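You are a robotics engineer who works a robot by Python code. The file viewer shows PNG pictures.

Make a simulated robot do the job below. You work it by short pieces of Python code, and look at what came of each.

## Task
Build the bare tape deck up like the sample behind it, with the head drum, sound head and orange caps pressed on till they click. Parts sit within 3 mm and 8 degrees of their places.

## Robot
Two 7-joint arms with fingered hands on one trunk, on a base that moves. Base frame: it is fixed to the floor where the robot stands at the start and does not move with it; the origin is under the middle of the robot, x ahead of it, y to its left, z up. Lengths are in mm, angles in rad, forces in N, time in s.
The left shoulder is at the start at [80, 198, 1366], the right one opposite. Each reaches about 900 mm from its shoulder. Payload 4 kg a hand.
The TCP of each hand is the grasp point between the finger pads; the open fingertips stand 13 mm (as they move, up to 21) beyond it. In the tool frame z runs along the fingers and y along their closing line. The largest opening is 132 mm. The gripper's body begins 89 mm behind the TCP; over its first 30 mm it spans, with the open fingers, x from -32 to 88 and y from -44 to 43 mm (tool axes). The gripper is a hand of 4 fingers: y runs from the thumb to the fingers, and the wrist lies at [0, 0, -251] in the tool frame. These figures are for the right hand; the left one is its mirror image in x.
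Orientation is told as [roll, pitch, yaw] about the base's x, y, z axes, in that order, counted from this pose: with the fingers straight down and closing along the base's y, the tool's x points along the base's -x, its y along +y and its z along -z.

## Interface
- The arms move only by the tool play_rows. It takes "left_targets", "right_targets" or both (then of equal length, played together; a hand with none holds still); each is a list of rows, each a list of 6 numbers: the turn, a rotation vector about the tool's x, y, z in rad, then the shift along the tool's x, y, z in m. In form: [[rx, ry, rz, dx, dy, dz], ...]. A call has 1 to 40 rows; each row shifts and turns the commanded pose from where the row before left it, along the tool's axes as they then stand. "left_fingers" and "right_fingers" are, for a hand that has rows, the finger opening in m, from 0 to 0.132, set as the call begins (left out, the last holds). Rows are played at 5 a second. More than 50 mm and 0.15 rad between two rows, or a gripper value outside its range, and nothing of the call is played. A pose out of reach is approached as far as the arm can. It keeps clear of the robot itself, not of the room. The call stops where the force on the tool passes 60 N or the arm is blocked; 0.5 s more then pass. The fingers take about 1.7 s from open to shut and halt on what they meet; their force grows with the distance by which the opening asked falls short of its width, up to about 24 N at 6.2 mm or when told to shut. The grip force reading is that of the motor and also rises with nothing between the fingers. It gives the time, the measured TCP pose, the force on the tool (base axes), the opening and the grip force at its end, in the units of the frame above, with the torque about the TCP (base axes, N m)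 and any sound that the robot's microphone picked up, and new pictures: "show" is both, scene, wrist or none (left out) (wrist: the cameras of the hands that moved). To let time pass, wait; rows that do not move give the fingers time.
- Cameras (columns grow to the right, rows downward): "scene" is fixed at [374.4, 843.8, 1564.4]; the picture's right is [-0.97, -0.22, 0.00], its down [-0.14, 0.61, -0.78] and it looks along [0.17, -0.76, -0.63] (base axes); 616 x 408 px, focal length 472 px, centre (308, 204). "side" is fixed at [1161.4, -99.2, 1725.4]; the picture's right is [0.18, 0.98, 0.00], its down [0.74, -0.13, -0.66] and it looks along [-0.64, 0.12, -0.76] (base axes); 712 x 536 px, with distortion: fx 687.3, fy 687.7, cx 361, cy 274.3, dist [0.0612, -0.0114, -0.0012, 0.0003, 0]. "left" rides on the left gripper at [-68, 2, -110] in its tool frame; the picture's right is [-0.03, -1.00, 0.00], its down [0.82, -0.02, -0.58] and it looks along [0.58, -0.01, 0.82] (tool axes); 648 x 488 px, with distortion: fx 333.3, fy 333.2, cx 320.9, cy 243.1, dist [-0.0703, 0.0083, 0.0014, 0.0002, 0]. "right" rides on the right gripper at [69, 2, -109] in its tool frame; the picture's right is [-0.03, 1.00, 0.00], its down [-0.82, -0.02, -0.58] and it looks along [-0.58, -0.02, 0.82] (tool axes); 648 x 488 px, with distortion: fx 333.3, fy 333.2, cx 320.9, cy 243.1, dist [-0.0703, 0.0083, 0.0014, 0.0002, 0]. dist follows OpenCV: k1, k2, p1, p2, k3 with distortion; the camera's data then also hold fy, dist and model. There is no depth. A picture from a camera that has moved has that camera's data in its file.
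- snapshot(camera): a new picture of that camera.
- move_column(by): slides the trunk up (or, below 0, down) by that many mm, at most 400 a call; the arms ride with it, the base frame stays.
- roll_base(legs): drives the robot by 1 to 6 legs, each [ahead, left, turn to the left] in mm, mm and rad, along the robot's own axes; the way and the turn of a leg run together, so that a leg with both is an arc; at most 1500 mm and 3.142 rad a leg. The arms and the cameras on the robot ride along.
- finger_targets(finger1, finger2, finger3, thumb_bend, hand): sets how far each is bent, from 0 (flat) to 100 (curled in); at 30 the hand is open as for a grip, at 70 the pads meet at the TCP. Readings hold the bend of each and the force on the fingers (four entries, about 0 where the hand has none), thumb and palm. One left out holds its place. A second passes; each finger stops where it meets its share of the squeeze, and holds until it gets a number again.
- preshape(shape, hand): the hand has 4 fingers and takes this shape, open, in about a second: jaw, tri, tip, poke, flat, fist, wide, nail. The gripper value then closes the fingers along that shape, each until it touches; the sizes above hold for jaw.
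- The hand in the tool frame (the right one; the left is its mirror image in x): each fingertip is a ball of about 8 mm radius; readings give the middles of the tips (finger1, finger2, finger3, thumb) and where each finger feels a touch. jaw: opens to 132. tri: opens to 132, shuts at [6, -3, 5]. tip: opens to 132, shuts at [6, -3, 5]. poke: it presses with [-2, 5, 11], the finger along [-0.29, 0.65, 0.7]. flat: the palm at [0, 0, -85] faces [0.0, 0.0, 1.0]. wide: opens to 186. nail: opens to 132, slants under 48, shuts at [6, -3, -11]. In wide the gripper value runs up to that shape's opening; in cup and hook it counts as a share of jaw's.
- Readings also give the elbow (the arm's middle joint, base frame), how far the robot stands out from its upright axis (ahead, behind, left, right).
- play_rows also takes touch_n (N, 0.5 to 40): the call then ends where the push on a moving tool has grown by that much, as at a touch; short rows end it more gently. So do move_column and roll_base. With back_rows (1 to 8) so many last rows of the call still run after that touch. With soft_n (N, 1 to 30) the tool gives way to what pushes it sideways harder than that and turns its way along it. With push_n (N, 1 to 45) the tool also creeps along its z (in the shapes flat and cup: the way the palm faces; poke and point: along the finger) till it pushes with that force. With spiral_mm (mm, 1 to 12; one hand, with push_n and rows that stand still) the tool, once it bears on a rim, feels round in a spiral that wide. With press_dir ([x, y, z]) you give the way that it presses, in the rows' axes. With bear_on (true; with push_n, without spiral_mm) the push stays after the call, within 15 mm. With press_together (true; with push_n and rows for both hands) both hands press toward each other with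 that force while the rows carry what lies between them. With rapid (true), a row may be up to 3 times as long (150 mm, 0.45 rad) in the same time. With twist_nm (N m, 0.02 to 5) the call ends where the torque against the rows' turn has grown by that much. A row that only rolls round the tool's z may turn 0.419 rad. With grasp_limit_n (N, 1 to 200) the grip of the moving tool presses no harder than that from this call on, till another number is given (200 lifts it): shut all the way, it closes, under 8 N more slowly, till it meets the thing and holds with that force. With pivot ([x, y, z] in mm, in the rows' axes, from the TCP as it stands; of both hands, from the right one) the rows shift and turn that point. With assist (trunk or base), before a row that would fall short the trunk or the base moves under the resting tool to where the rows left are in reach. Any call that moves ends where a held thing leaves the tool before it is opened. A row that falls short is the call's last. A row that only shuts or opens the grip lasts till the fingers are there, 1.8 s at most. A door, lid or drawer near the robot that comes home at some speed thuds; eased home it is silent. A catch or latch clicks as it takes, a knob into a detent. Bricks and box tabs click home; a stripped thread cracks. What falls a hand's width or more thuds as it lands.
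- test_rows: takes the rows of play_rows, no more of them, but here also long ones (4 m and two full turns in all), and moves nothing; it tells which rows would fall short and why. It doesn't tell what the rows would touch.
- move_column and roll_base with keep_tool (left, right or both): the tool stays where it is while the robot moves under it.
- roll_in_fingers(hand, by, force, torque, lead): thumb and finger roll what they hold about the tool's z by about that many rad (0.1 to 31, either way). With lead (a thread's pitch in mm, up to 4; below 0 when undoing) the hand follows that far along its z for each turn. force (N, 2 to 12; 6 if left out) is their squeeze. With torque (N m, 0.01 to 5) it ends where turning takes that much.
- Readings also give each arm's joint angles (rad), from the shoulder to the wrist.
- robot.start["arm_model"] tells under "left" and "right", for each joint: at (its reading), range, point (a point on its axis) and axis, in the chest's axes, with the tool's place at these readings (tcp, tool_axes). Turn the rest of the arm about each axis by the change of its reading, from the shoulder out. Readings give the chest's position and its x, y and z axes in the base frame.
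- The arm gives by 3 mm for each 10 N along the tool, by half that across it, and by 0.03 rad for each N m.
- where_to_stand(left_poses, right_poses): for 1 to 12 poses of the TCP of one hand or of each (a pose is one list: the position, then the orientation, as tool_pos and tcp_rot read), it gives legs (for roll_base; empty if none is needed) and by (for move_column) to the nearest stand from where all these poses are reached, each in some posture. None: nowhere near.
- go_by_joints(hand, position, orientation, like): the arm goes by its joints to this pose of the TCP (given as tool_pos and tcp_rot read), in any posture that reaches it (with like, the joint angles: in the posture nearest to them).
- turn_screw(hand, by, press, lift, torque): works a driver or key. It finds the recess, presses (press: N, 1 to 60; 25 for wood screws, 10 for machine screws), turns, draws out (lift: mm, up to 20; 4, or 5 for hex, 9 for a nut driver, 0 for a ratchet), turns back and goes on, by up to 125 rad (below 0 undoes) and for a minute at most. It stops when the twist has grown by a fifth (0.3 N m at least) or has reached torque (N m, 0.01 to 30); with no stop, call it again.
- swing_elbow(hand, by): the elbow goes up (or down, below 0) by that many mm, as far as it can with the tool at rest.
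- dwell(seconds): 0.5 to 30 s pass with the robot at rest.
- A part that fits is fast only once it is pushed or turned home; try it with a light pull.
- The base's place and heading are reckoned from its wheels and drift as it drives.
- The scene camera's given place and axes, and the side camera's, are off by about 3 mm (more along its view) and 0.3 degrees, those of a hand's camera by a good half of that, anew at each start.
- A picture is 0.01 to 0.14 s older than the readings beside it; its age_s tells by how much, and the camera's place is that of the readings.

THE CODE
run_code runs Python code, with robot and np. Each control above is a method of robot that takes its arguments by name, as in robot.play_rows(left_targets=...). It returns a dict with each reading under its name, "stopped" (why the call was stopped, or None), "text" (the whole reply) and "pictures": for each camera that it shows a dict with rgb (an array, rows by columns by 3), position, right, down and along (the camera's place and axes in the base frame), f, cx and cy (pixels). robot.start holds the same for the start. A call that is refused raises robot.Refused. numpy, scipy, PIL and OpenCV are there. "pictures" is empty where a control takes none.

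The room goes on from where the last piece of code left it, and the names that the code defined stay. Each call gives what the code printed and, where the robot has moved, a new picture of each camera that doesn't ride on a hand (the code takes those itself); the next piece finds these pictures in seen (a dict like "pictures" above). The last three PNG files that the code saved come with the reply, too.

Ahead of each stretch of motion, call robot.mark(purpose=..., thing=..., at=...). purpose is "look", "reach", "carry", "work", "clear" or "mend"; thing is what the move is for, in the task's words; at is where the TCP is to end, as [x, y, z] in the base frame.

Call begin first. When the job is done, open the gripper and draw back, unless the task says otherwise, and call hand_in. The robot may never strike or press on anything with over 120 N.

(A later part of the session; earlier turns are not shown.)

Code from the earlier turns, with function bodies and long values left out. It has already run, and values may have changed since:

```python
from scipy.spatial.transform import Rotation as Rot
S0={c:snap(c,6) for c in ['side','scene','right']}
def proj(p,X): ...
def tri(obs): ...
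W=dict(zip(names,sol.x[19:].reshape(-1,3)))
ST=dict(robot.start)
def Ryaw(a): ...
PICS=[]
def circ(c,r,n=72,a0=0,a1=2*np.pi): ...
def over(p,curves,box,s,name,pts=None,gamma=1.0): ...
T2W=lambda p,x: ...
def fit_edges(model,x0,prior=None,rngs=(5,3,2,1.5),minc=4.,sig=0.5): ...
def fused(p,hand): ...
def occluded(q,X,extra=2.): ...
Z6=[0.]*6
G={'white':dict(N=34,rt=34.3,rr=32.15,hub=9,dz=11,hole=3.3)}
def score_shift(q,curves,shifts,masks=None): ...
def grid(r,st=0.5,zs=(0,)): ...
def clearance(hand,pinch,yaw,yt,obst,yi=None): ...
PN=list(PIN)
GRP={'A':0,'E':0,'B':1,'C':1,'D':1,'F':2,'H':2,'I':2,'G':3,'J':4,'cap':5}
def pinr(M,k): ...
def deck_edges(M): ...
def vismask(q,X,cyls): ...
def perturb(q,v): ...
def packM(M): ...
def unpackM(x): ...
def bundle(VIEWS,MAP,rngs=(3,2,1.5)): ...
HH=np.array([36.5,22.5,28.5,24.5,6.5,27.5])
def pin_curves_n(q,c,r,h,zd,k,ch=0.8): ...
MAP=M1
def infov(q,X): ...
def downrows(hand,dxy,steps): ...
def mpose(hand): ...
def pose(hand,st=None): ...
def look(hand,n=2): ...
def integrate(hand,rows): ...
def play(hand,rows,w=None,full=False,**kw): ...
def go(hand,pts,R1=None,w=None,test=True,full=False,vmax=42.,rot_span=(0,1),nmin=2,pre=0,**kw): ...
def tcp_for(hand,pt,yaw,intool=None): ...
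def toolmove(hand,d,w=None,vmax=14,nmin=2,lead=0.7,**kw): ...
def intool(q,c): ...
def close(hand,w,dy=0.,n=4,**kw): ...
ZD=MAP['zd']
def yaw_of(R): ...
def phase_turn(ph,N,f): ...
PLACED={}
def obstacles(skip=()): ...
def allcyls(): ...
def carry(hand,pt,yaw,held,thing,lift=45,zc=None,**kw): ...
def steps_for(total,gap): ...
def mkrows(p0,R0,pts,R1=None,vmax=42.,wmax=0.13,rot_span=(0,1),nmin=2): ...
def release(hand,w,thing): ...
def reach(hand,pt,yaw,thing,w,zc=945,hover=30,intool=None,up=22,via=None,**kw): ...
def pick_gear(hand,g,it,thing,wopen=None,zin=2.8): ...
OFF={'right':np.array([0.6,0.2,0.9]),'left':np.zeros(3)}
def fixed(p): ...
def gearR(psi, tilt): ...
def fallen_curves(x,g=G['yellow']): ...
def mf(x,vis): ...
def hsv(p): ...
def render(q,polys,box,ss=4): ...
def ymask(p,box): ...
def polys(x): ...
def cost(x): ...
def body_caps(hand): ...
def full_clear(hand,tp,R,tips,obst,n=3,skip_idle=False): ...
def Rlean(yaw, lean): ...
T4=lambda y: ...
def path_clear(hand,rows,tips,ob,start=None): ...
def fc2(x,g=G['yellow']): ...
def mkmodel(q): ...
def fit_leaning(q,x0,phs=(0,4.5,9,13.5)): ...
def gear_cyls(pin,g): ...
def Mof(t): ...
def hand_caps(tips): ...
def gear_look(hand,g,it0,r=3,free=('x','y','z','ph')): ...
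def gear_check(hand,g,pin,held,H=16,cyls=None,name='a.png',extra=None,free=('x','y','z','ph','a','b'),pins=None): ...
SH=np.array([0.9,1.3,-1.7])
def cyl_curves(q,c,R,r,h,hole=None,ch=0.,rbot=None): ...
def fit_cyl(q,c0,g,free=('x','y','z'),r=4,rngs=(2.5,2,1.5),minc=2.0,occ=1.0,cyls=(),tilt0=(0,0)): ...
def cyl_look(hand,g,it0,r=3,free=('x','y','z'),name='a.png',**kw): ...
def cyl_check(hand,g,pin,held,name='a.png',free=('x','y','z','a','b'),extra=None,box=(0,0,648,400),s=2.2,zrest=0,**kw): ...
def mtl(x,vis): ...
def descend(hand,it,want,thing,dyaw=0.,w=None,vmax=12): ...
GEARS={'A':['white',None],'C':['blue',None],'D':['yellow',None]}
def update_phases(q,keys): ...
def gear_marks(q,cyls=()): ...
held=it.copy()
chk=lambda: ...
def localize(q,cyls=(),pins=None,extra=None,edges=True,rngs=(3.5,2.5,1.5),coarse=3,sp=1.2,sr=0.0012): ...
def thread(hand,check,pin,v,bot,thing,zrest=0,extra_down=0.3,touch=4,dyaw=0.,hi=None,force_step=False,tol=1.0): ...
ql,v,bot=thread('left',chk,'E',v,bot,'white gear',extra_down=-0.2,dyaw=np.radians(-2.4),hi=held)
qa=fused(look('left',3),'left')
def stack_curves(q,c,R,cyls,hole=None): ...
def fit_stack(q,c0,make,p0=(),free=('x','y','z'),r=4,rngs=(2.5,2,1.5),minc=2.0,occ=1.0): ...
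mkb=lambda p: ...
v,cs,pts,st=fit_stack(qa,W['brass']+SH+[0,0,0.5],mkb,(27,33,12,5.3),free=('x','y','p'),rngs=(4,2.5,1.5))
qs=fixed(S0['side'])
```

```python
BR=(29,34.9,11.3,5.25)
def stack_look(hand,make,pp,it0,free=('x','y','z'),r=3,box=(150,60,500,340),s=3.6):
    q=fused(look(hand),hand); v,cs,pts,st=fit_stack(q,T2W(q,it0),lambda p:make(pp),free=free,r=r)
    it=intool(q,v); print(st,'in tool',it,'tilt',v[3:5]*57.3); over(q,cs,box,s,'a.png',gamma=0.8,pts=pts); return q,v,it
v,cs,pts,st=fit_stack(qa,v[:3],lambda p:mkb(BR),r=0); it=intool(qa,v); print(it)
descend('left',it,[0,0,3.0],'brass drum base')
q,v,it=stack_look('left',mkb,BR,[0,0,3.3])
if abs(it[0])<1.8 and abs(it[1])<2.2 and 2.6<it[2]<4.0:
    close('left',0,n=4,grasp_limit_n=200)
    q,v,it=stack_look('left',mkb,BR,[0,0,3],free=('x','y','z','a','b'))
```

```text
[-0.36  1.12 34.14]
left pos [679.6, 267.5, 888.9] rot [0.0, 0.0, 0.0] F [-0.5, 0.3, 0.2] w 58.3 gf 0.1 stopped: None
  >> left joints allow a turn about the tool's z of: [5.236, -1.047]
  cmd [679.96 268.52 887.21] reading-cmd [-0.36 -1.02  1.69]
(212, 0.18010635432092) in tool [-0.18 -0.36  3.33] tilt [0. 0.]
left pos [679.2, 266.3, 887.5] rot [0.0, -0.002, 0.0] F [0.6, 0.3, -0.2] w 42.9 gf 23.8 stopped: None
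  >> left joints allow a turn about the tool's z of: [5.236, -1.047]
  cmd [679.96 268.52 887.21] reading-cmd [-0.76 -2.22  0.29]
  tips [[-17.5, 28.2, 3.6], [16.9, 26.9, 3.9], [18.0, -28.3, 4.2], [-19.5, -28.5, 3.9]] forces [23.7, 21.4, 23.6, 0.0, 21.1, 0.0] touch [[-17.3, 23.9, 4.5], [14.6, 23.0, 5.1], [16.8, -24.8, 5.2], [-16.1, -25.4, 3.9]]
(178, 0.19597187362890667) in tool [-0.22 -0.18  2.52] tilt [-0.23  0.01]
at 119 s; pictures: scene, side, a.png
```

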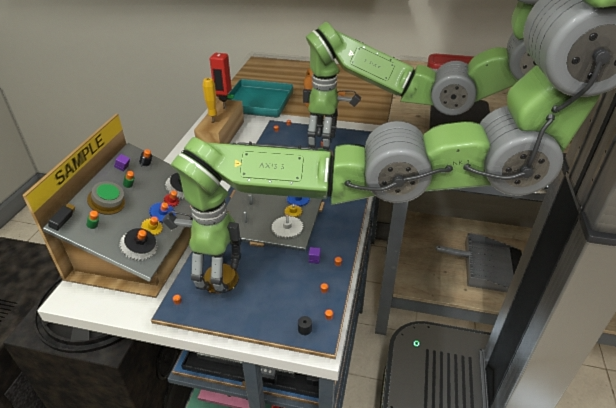

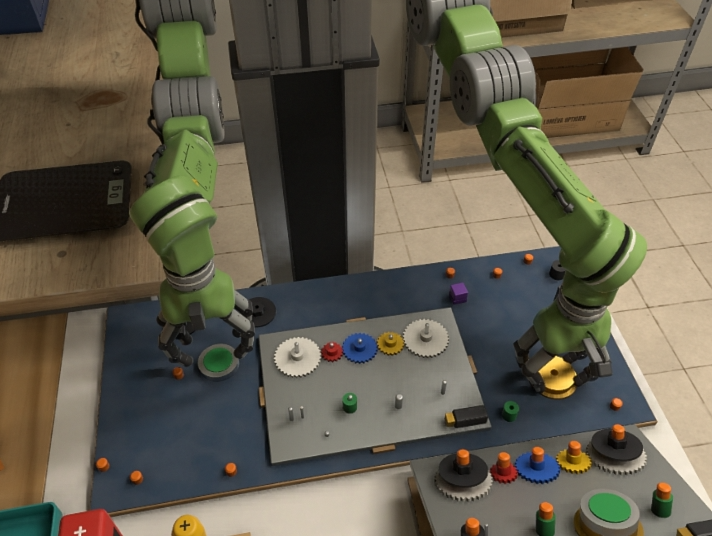

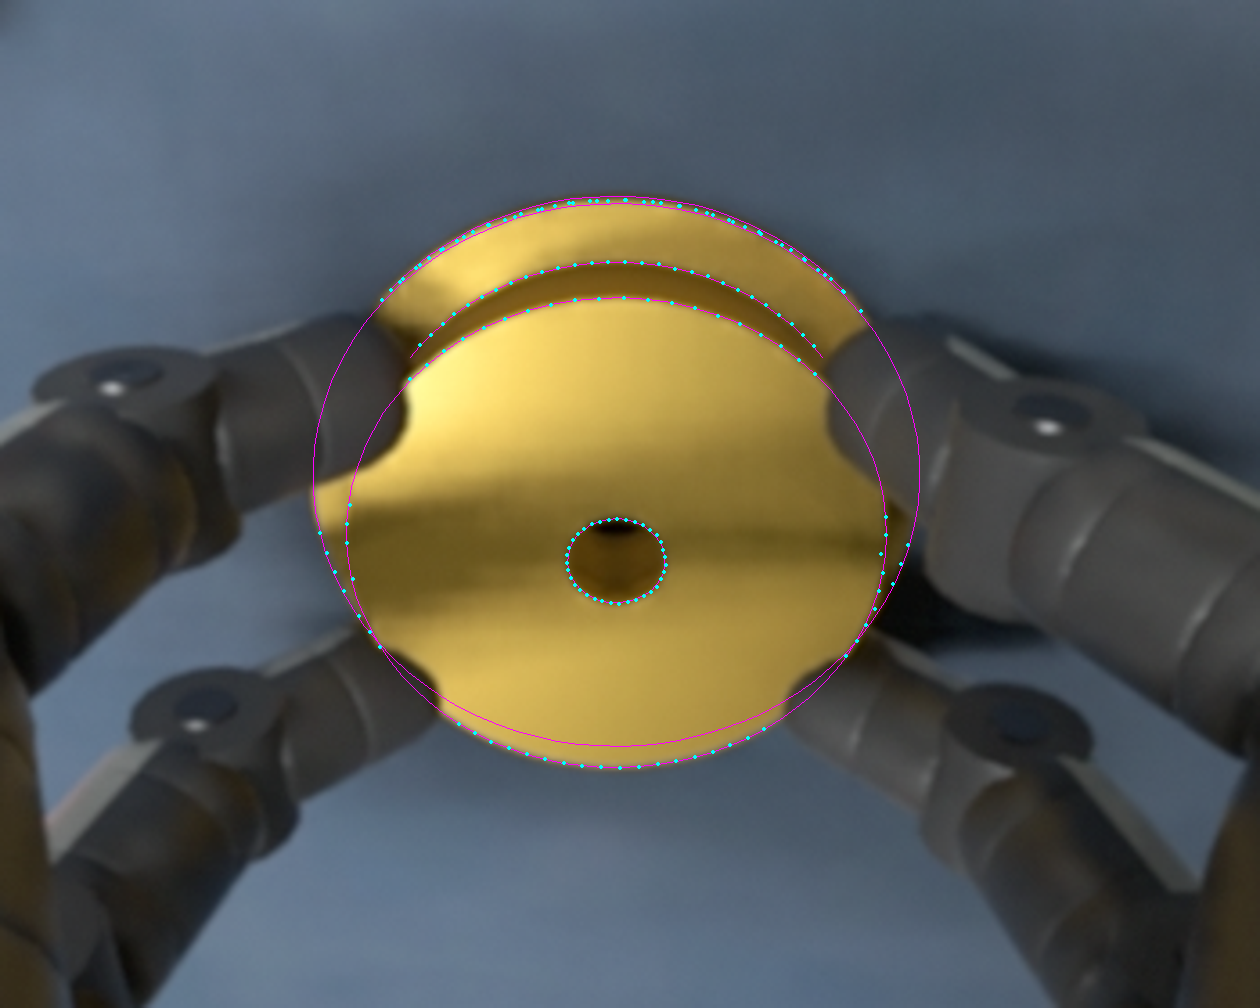

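```python
held=it.copy()
for yy in (-30,-15,0,15,30): print(yy,full_clear('left',np.r_[MAP['xy']['G'],ZD+15.5+2.5],Ryaw(np.radians(yy)),T4(36),obstacles(['G']),2))
def stack_check(hand,make,pp,pin,held,H,Rmax,zrest=0,free=('x','y','z','a','b')):
    qa=fused(look(hand,2),hand); c=T2W(qa,held)
    ql=localize(qa,[(c,Rmax+1,c[2]-H,c[2])]+allcyls())
    v,cs,pts,st=fit_stack(ql,T2W(ql,held),lambda p:make(pp),free=free,r=1.5)
    bot=v[:3]+Rot.from_rotvec([v[3],v[4],0]).apply([0,0,-H])
    print('part',v[:3],'tilt deg',v[3:5]*57.3,st,'in tool',intool(ql,v),'tool-cmd',ql['tp']-pose(hand)[0])
    print('pin - bore(bottom)',MAP['xy'][pin]-bot[:2],'(top)',MAP['xy'][pin]-v[:2],'gap to pin top',bot[2]-ZD-HH[GRP[pin]],'to rest',bot[2]-ZD-zrest)
    over(ql,ql['cs']+cs,(0,0,648,400),2.2,'a.png',pts=np.vstack([ql['pts'],pts]))
    return ql,v,bot
carry('left',np.r_[MAP['xy']['G'],ZD+25.2+6.5+15.5]-[0.7,-0.8,1.4],0.,held,'brass drum base',zc=944,vmax=32)
chk=lambda:stack_check('left',mkb,BR,'G',held,15.5,35)
ql,v,bot=chk()
```

```text
-30 [(2.1, 'rH0'), (4.5, 'deck level')]
-15 [(4.5, 'deck level'), (4.6, 'F')]
0 [(4.5, 'deck level'), (5.0, 'rH0')]
15 [(2.2, 'rH0'), (4.5, 'deck level')]
30 [(4.5, 'deck level'), (4.5, 'F')]
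left pos [692.0, 37.0, 931.2] rot [0.0, -0.002, 0.0] F [0.5, 0.1, -1.5] w 42.4 gf 24.1 stopped: None
  >> left joints allow a turn about the tool's z of: [5.76, -0.524]
  cmd [691.53  38.52 928.86] reading-cmd [ 0.47 -1.52  2.34]
loc [2.32 0.45 1.29] [-0.08 -1.3  -1.47] (473, 0.22280320269641415) {'B': [-0.02, 0.14, -1.2], 'C': [0.02, -0.07, -0.13], 'D': [0.13, 0.05, -0.35], 'E': [-0.15, 0.13, -0.59]}
part [693.84  36.88 929.27] tilt deg [-0.35 -1.05] (175, 0.16843213370772026) in tool [-0.24 -0.15  2.7 ] tool-cmd [ 2.06 -1.49  3.11]
pin - bore(bottom) [-1.67  0.75] (top) [-1.39  0.66] gap to pin top 8.038327053729109 to rest 33.23832705372911
at 122 s; pictures: scene, side, a.png
```

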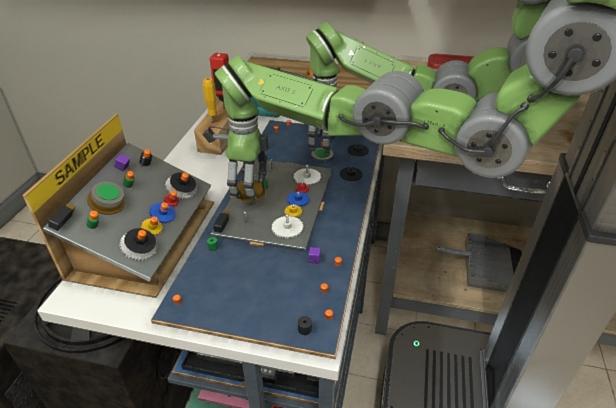

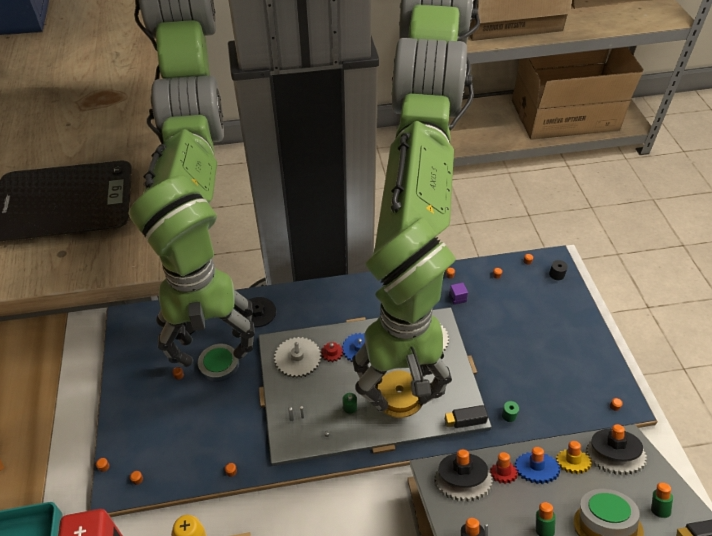

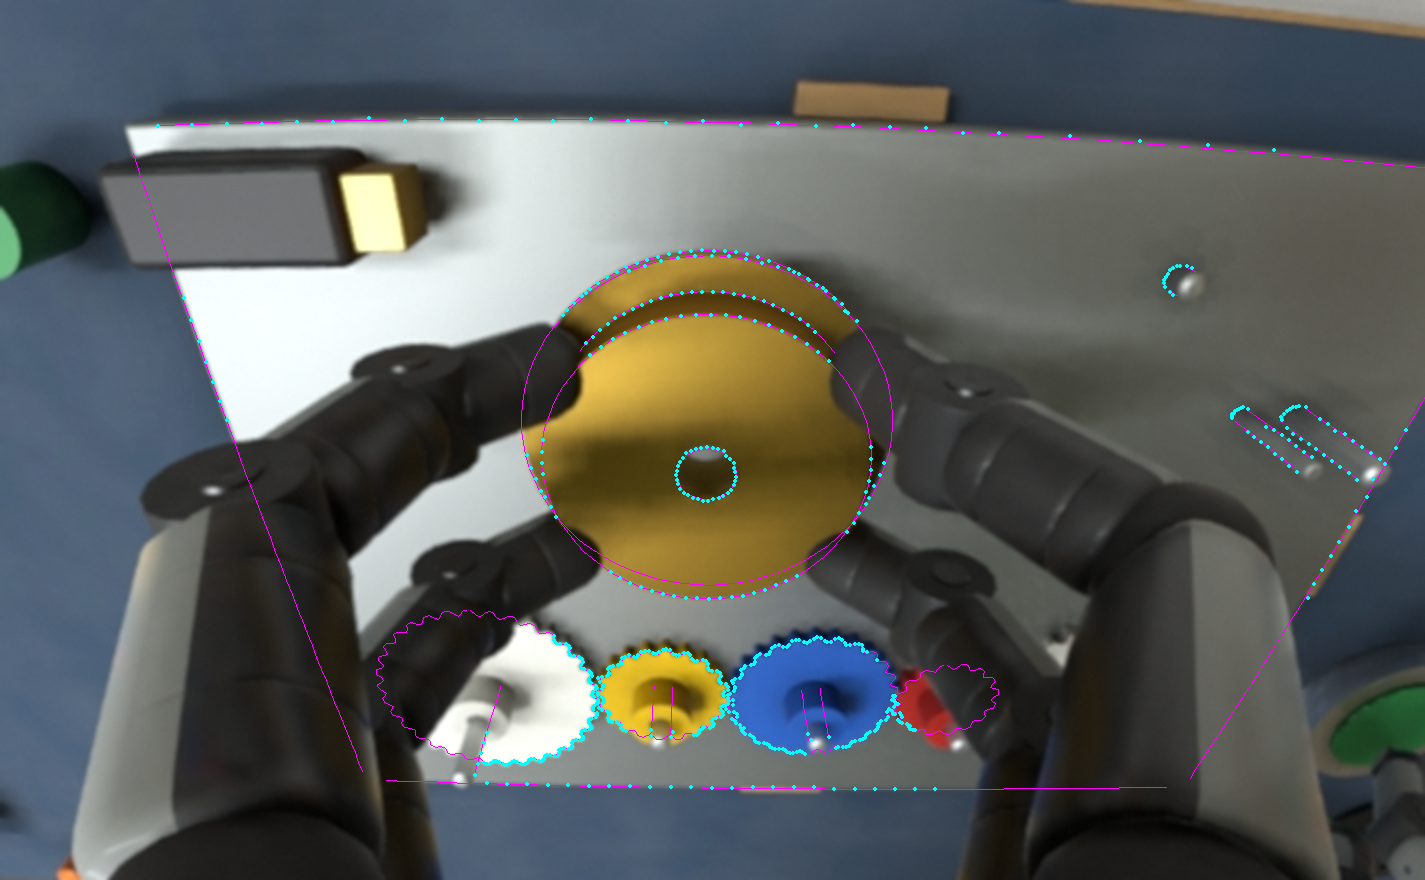

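```python
ql,v,bot=thread('left',chk,'G',v,bot,'brass drum base',extra_down=0.0,touch=5)
```

```text
left pos [691.6, 37.4, 926.1] rot [0.0, -0.002, 0.0] F [-0.5, -0.1, -1.2] w 42.4 gf 23.8 stopped: None
  >> left joints allow a turn about the tool's z of: [5.76, -0.524]
  cmd [690.58  38.95 923.82] reading-cmd [ 1.02 -1.55  2.28]
loc [1.29 1.07 1.14] [-0.09 -1.75 -1.37] (472, 0.2213412789614007) {'B': [-0.0, 0.11, -1.26], 'C': [0.03, -0.08, -0.01], 'D': [0.14, 0.03, 0.01], 'E': [-0.13, 0.12, -0.04]}
part [692.37  38.21 924.4 ] tilt deg [-0.4  -1.11] (175, 0.16435654523472104) in tool [-0.25 -0.14  2.67] tool-cmd [ 1.54 -0.6   3.25]
pin - bore(bottom) [-0.22 -0.56] (top) [ 0.08 -0.67] gap to pin top 3.172810638015836 to rest 28.372810638015835
left pos [689.4, 37.6, 898.1] rot [0.0, -0.004, -0.002] F [2.5, -1.2, 1.3] w 42.4 gf 23.7 stopped: None
  >> left joints allow a turn about the tool's z of: [5.585, -0.524]
  cmd [690.49  38.54 895.44] reading-cmd [-1.09 -0.94  2.66]
[25.3, 24.5, 26.0, 0.0, 25.8, 0.1]
loc [2.17 0.44 1.62] [ 0.37 -1.82 -0.85] (462, 0.2330538661585848) {'B': [-0.0, 0.26, -0.34], 'C': [0.06, -0.15, -0.03], 'D': [0.16, 0.04, 0.06], 'E': [-0.11, 0.11, 0.11]}
part [692.52  37.63 896.97] tilt deg [-0.39 -1.02] (155, 0.15442307421610377) in tool [-0.35  0.02  2.42] tool-cmd [ 1.67 -0.93  3.94]
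pin - bore(bottom) [-0.34  0.02] (top) [-0.07 -0.08] gap to pin top -24.262454234481492 to rest 0.9375457655185073
at 126 s; pictures: scene, side, a.png
```

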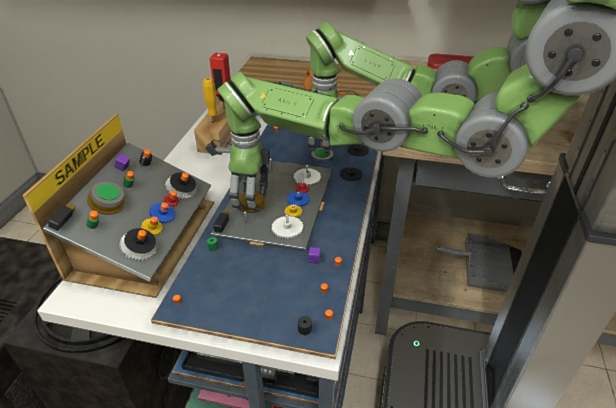

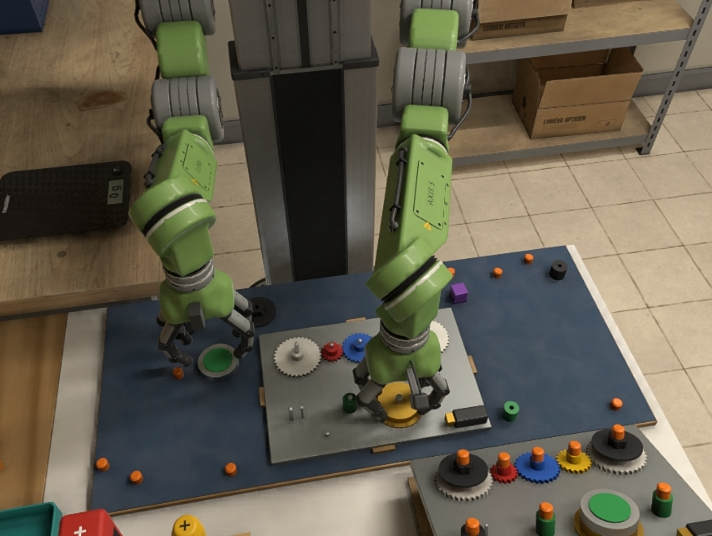

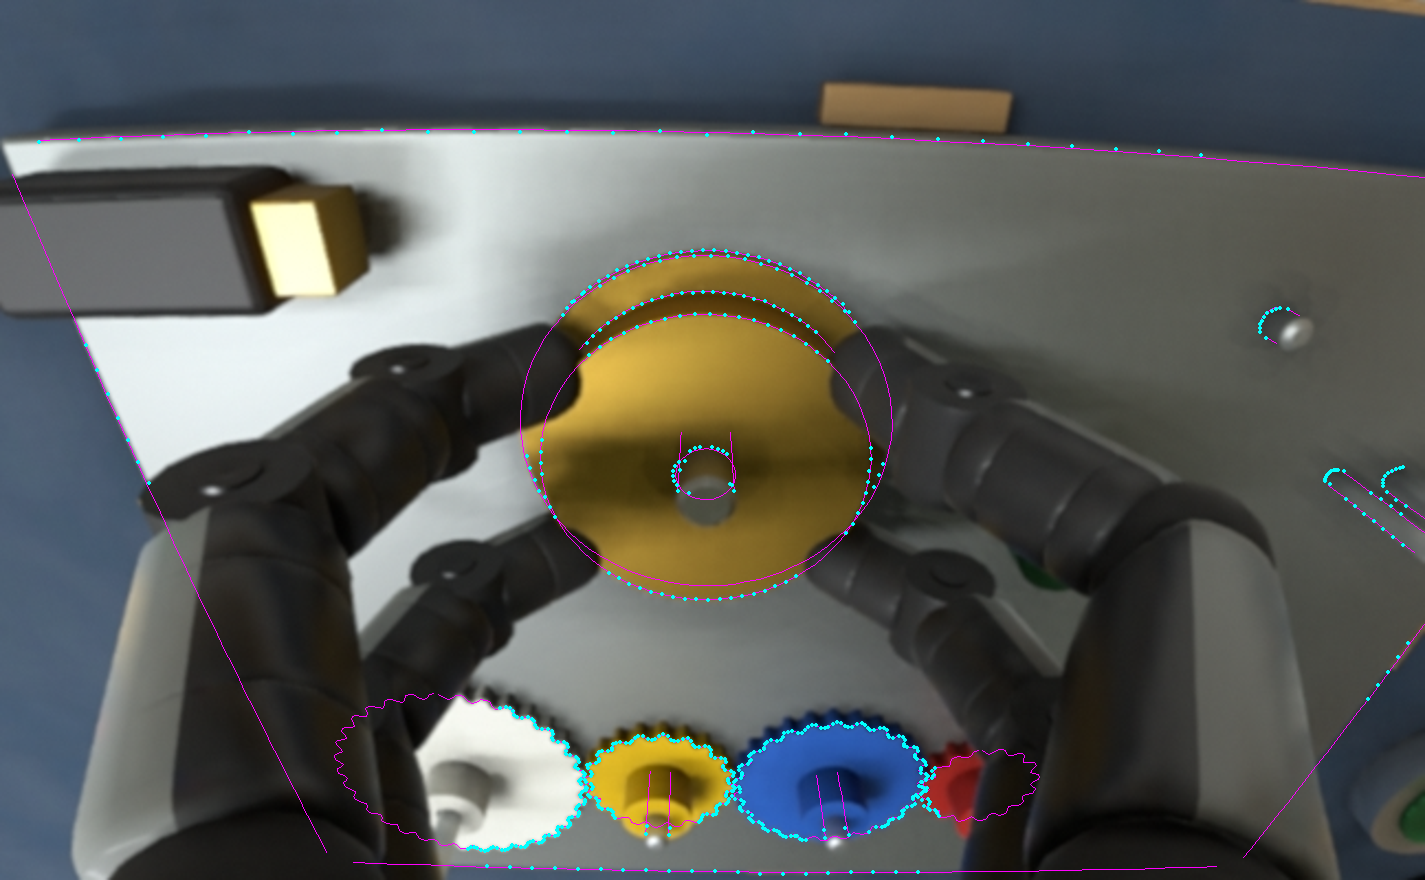

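```python
PLACED['brass']=[(MAP['xy']['G'],35,ZD,ZD+4.5),(MAP['xy']['G'],29,ZD+4.5,ZD+16)]
qs=fixed(S0['side']); qprev=localize(fused(PICS[-3],'left'),[(MAP['xy']['G'],36,910,930)]+allcyls()[:-2])
for a,b in [((1219,690),(345,265)),((1398,660),(136,266)),((1424,728),(100,174)),((1240,757),(328,169)),((1174,710),(407,251)),((1185,768),(390,173))]:
    print(tri([(qs,np.array([250+a[0]/6,295+a[1]/6])),(qprev,np.array(b)/2.2)]))
CONN=[((731,yy),11,ZD,ZD+16) for yy in range(108,146,6)]+[((731,95),8,ZD,ZD+13)]
ob=obstacles(); ob['deck']=((700,120),36,ZD); ob['deck2']=((725,135),21,ZD)
print(clearance('left',W['green2']+SH-[0,0,5.5],np.radians(-45),25,ob),clearance('left',[*MAP['xy']['F'],ZD+16.5],np.radians(-45),24,obstacles(['F'])))
```

```text
loc [2.32 0.45 1.29] [-0.09 -1.31 -1.47] (475, 0.22172676163469443) {'B': [-0.02, 0.14, -1.2], 'C': [0.02, -0.08, 0.04], 'D': [0.13, 0.05, -0.07], 'E': [-0.14, 0.13, -0.08]}
(array([722.08, 106.33, 900.68]), [array([-0.,  0.]), array([-0.1,  0.1])])
(array([722.35, 148.01, 901.49]), [array([-0.1,  0.2]), array([-0.3,  0.7])])
(array([739.19, 149.12, 900.47]), [array([-0. ,  0.1]), array([-0.1,  0.2])])
(array([738.76, 106.48, 899.35]), [array([-0.2,  0.3]), array([-0.9,  0.7])])
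(array([723.6 ,  95.52, 897.14]), [array([-0.2,  0.2]), array([-0.8,  0.5])])
(array([738.28,  94.66, 898.51]), [array([ 0.3, -0.2]), array([ 1. , -0.5])])
[(np.float64(7.3), 'deck'), (np.float64(9.5), 'deck2')] [(np.float64(9.0), 'conn3'), (np.float64(9.5), 'conn2')]
at 126 s; pictures: none, as the robot has not moved
```

```python
CONN=[((730.6,yy),11,ZD,ZD+21) for yy in range(112,146,6)]+[((731,100),9,ZD,ZD+17.5)]
release('left',54,'brass drum base')
OFF['left']=np.array([1.0,-0.3,2.0])
reach('left',W['green2']+SH-OFF['left'],np.radians(-45),'green roller',33,zc=942,hover=28,intool=[-18,0,0],vmax=30,up=22)
q,v,it=cyl_look('left',G['green'],[-18,0,28],r=5)
```

```text
left pos [689.9, 37.7, 898.0] rot [0.002, -0.004, -0.002] F [0.7, -1.2, 2.0] w 52.3 gf 0.1 stopped: None
  >> left joints allow a turn about the tool's z of: [5.585, -0.524]
  cmd [690.49  38.54 895.44] reading-cmd [-0.59 -0.84  2.56]
left pos [715.5, 200.3, 921.8] rot [0.003, 0.0, -0.787] F [0.4, -0.2, 0.7] w 34.5 gf 0.0 stopped: None
  >> left joints allow a turn about the tool's z of: [4.538, -1.571]
  cmd [713.71 199.9  919.31] reading-cmd [1.79 0.4  2.49]
(149, 0.1564263095709247) in tool [-18.94   0.    28.38] tilt [0. 0.] r,h,hole [10.  22.3  3.3]
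at 131 s; pictures: scene, side, a.png
```

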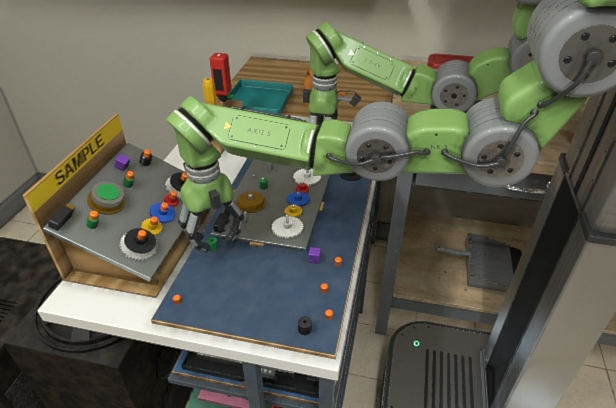

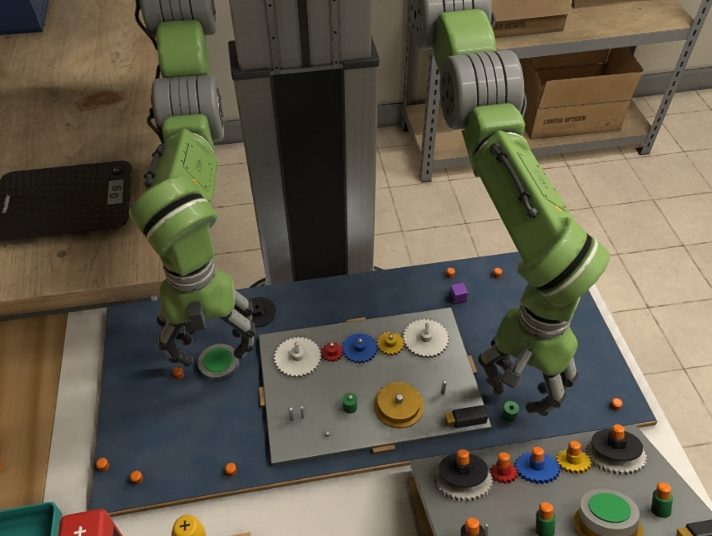

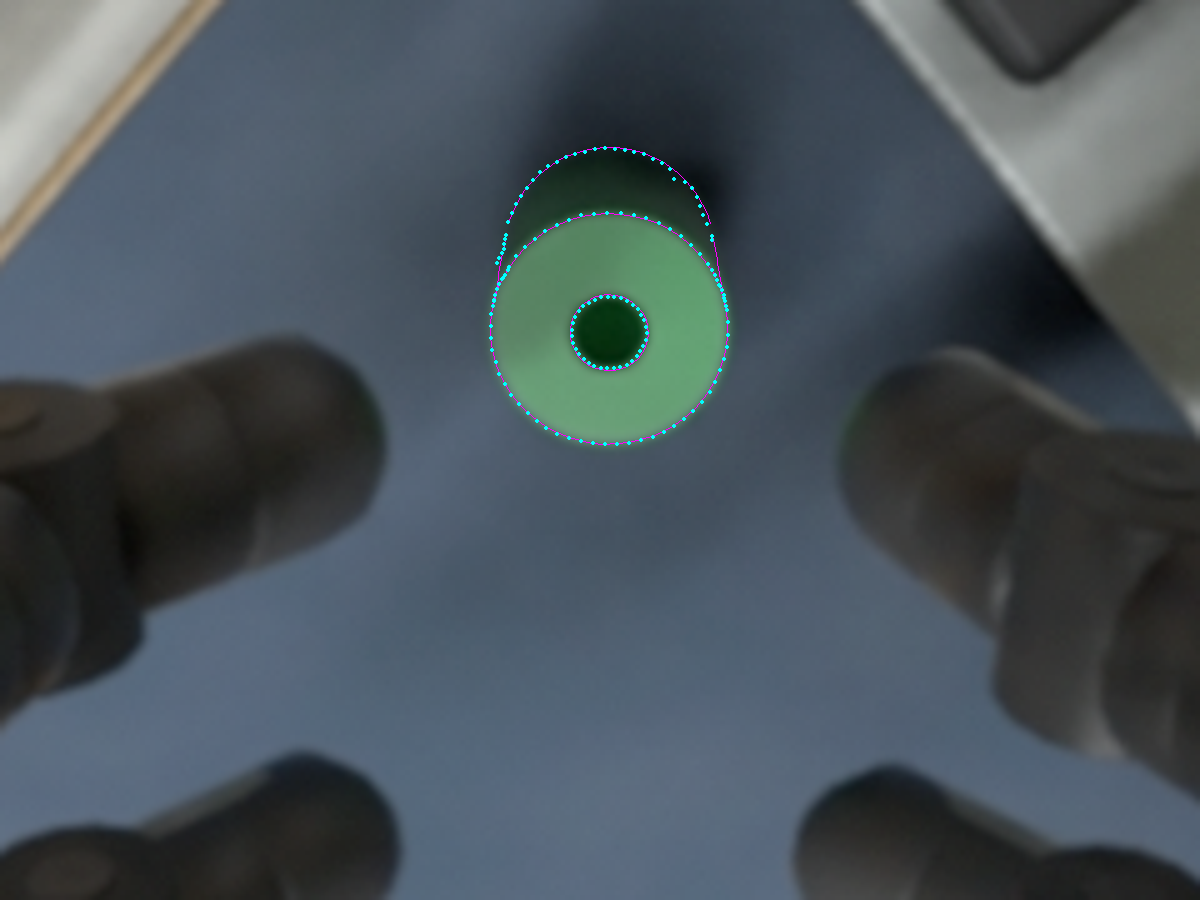

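```python
descend('left',it,[-18,0,-0.5],'green roller')
q,v,it=cyl_look('left',G['green'],[-18,0,-0.5])
assert abs(it[0]+18)<1.4 and abs(it[1])<2.2 and it[2]<2
close('left',0,dy=it[1]*0.7 if abs(it[1])>1 else 0,n=3,grasp_limit_n=18)
q,v,it=cyl_look('left',G['green'],[-18,0,-1],free=('x','y','z','a','b'),name='b.png')
assert ST['left_finger forces'][0]>4 and abs(it[0]+18)<1.6
held=it.copy()
carry('left',np.r_[MAP['xy']['F'],ZD+29.2+6+22.3]-[1.3,-0.8,2.6],np.radians(-45),held,'green roller',zc=942,vmax=26)
chk=lambda:cyl_check('left',G['green'],'F',held)
ql,v,bot=chk()
```

```text
left pos [714.8, 198.2, 893.1] rot [0.003, 0.002, -0.787] F [-1.0, -0.4, 0.0] w 34.5 gf 0.0 stopped: None
  >> left joints allow a turn about the tool's z of: [4.538, -1.571]
  cmd [714.38 199.24 890.42] reading-cmd [ 0.42 -1.04  2.68]
(150, 0.18922139115134215) in tool [-17.22   1.34  -0.45] tilt [0. 0.] r,h,hole [10.  22.3  3.3]
left pos [714.9, 199.4, 894.1] rot [0.003, 0.002, -0.787] F [0.0, -0.2, -1.2] w 9.7 gf 1.8 stopped: None
  >> left joints allow a turn about the tool's z of: [4.538, -1.571]
  cmd [715.04 199.9  890.42] reading-cmd [-0.14 -0.5   3.68]
  tips [[-17.5, 15.7, 5.6], [18.1, 6.4, 5.1], [18.1, -7.3, 5.2], [-17.0, -16.0, 5.4]] forces [1.6, 0.0, 0.1, 0.1, 1.6, 0.0] touch [[-19.7, 10.8, 5.2], None, None, [-18.5, -8.9, 5.0]]
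(128, 0.15013183820473397) in tool [-17.35   0.54  -1.03] tilt [0.46 0.32] r,h,hole [10.  22.3  3.3]
Traceback (most recent call last):
  File "code77", line 7, in <module>
    assert ST['left_finger forces'][0]>4 and abs(it[0]+18)<1.6
           ^^^^^^^^^^^^^^^^^^^^^^^^^^^^^^^^^^^^^^^^^^^^^^^^^^^
AssertionError
at 134 s; pictures: scene, side, a.png, b.png
```

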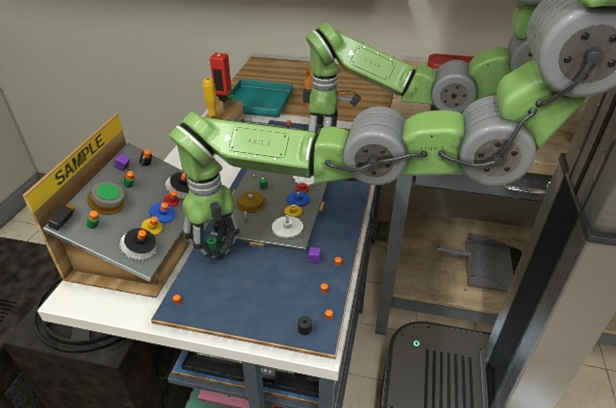

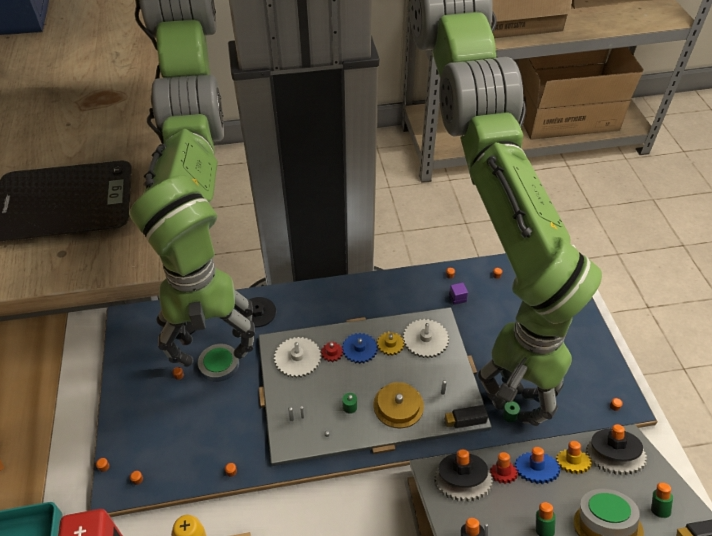

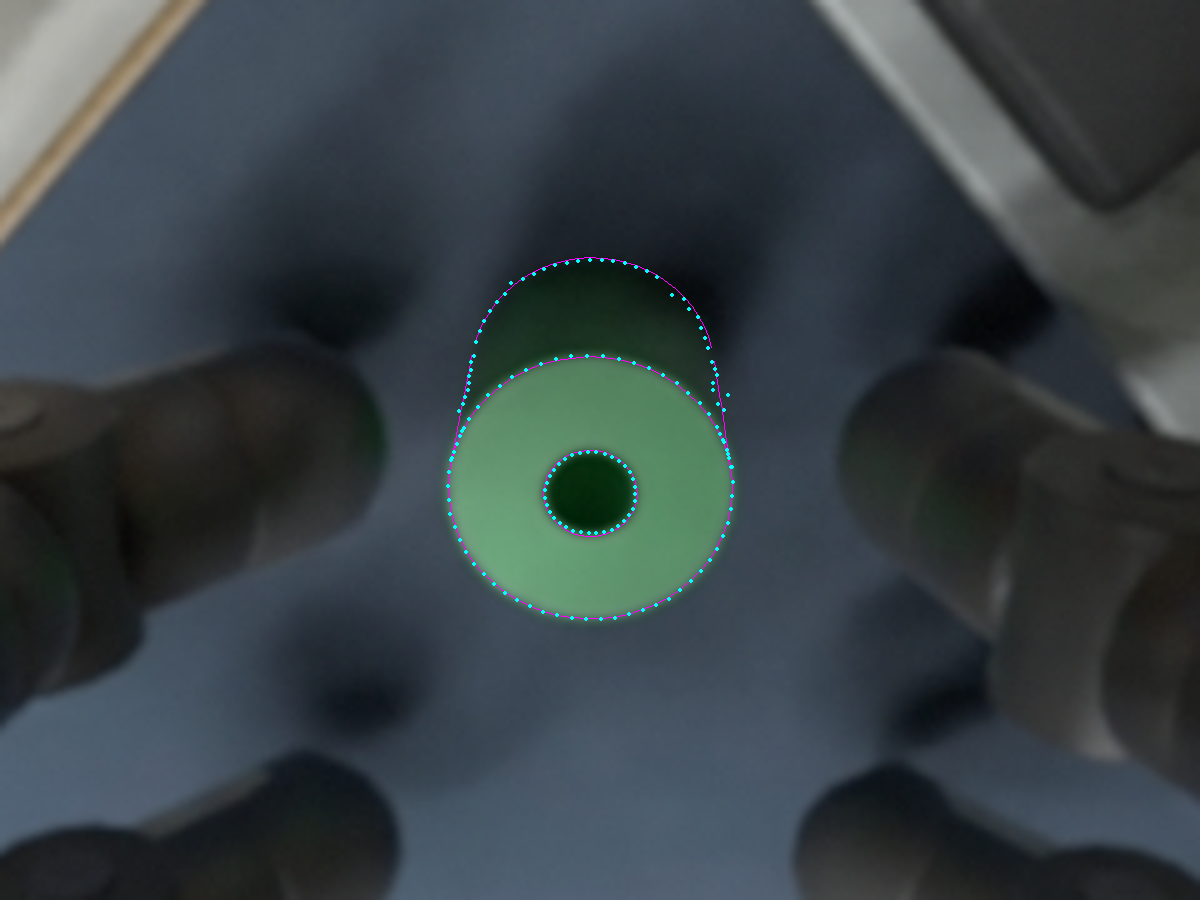

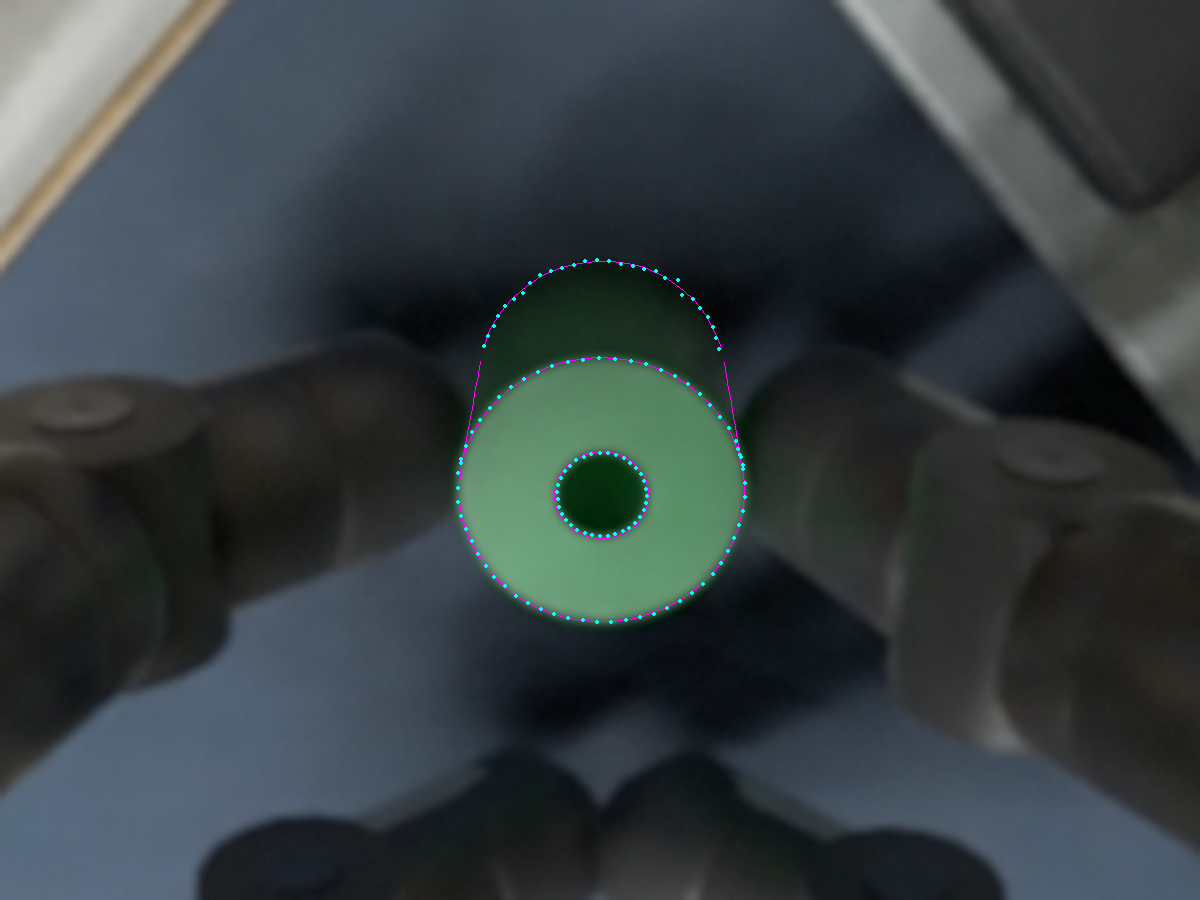

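```python
play('left',[Z6,Z6]); print(ST['left_finger forces'])
assert ST['left_finger forces'][0]>6
held=it.copy()
carry('left',np.r_[MAP['xy']['F'],ZD+29.2+6+22.3]-[1.3,-0.8,2.6],np.radians(-45),held,'green roller',zc=942,vmax=26)
chk=lambda:cyl_check('left',G['green'],'F',held)
ql,v,bot=chk()
```

```text
left pos [714.9, 199.4, 894.0] rot [0.003, 0.002, -0.787] F [1.2, -0.6, 0.5] w 7.8 gf 17.6 stopped: None
  >> left joints allow a turn about the tool's z of: [4.538, -1.571]
  cmd [715.04 199.9  890.42] reading-cmd [-0.14 -0.5   3.58]
[15.0, 0.0, 0.0, 0.0, 15.1, 0.0]
left pos [668.2, 116.4, 937.2] rot [0.003, 0.002, -0.787] F [-0.9, 0.5, 0.3] w 7.8 gf 18.3 stopped: None
  >> left joints allow a turn about the tool's z of: [4.887, -1.396]
  cmd [669.   116.53 934.41] reading-cmd [-0.8  -0.13  2.79]
loc [ 1.17 -0.32  0.22] [ 1.55 -0.94  0.02] (248, 0.21796665514431968) {'C': [0.03, -0.05, -0.08], 'D': [0.24, -0.02, 0.01], 'E': [0.07, 0.05, 1.05]}
part [681.17 103.92 936.97] tilt deg [ 0.29 -0.06] (108, 0.0959334051884495) in tool [-16.57   0.59   0.08] tool-cmd [ 0.05 -1.3   2.68]
pin - bore(bottom) [ 1.76 -0.19] (top) [ 1.78 -0.07] gap to pin top 4.938840836121745 to rest 34.138840836121744
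at 136 s; pictures: scene, side, a.png
```

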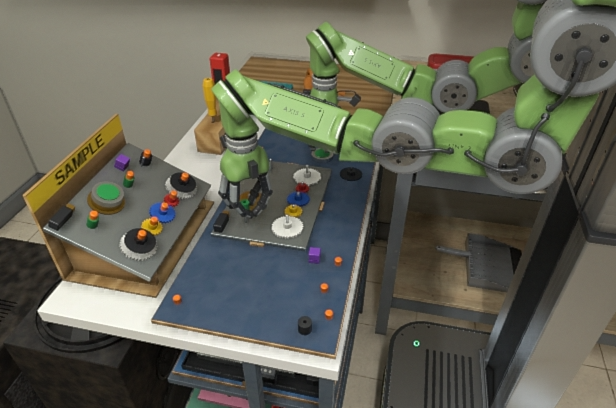

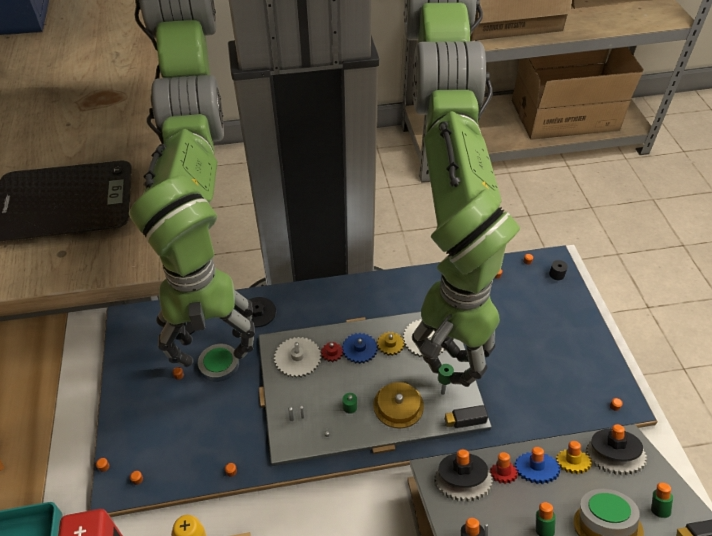

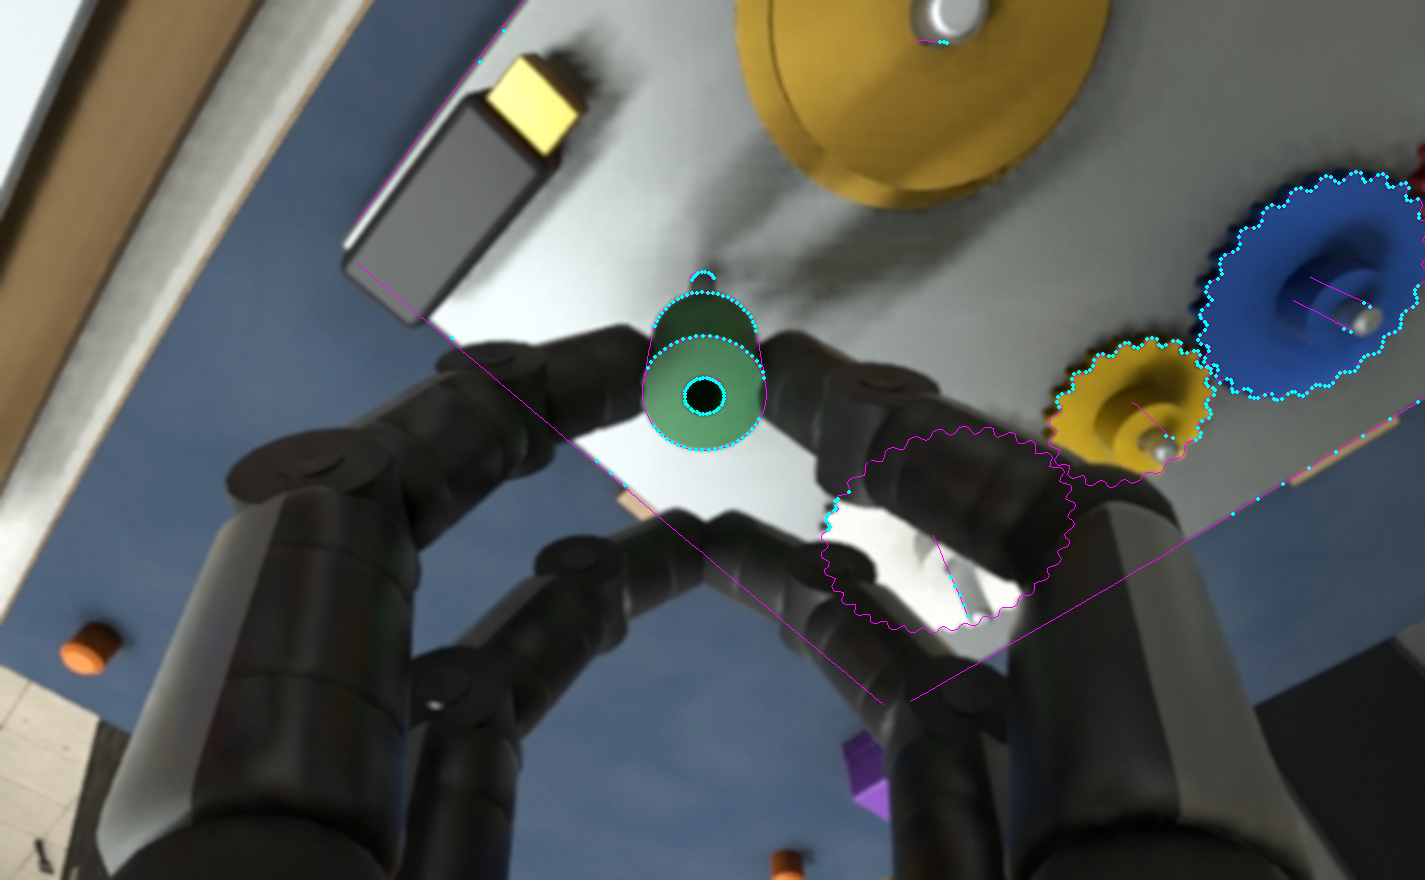

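```python
held=np.array([-16.7,0.6,-0.2])
ql,v,bot=thread('left',chk,'F',v,bot,'green roller',extra_down=0.0)
```

```text
left pos [669.8, 116.4, 935.0] rot [0.004, 0.002, -0.782] F [-0.3, 0.6, 0.5] w 7.8 gf 18.1 stopped: None
  >> left joints allow a turn about the tool's z of: [4.887, -1.396]
  cmd [670.06 116.44 932.47] reading-cmd [-0.26 -0.04  2.53]
loc [1.22 0.27 0.33] [ 1.29 -0.96 -0.93] (232, 0.2618972752806215) {'C': [0.06, -0.07, -0.02], 'D': [0.22, -0.05, 0.07], 'E': [0.07, 0.06, 1.31]}
part [682.29 105.24 934.97] tilt deg [ 0.22 -0.1 ] (108, 0.09275959572903712) in tool [-16.54   0.58   0.15] tool-cmd [0.11 0.07 2.66]
pin - bore(bottom) [ 0.62 -1.47] (top) [ 0.66 -1.39] gap to pin top 2.931729217455132 to rest 32.13172921745513
still off
at 137 s; pictures: scene, side, a.png
```

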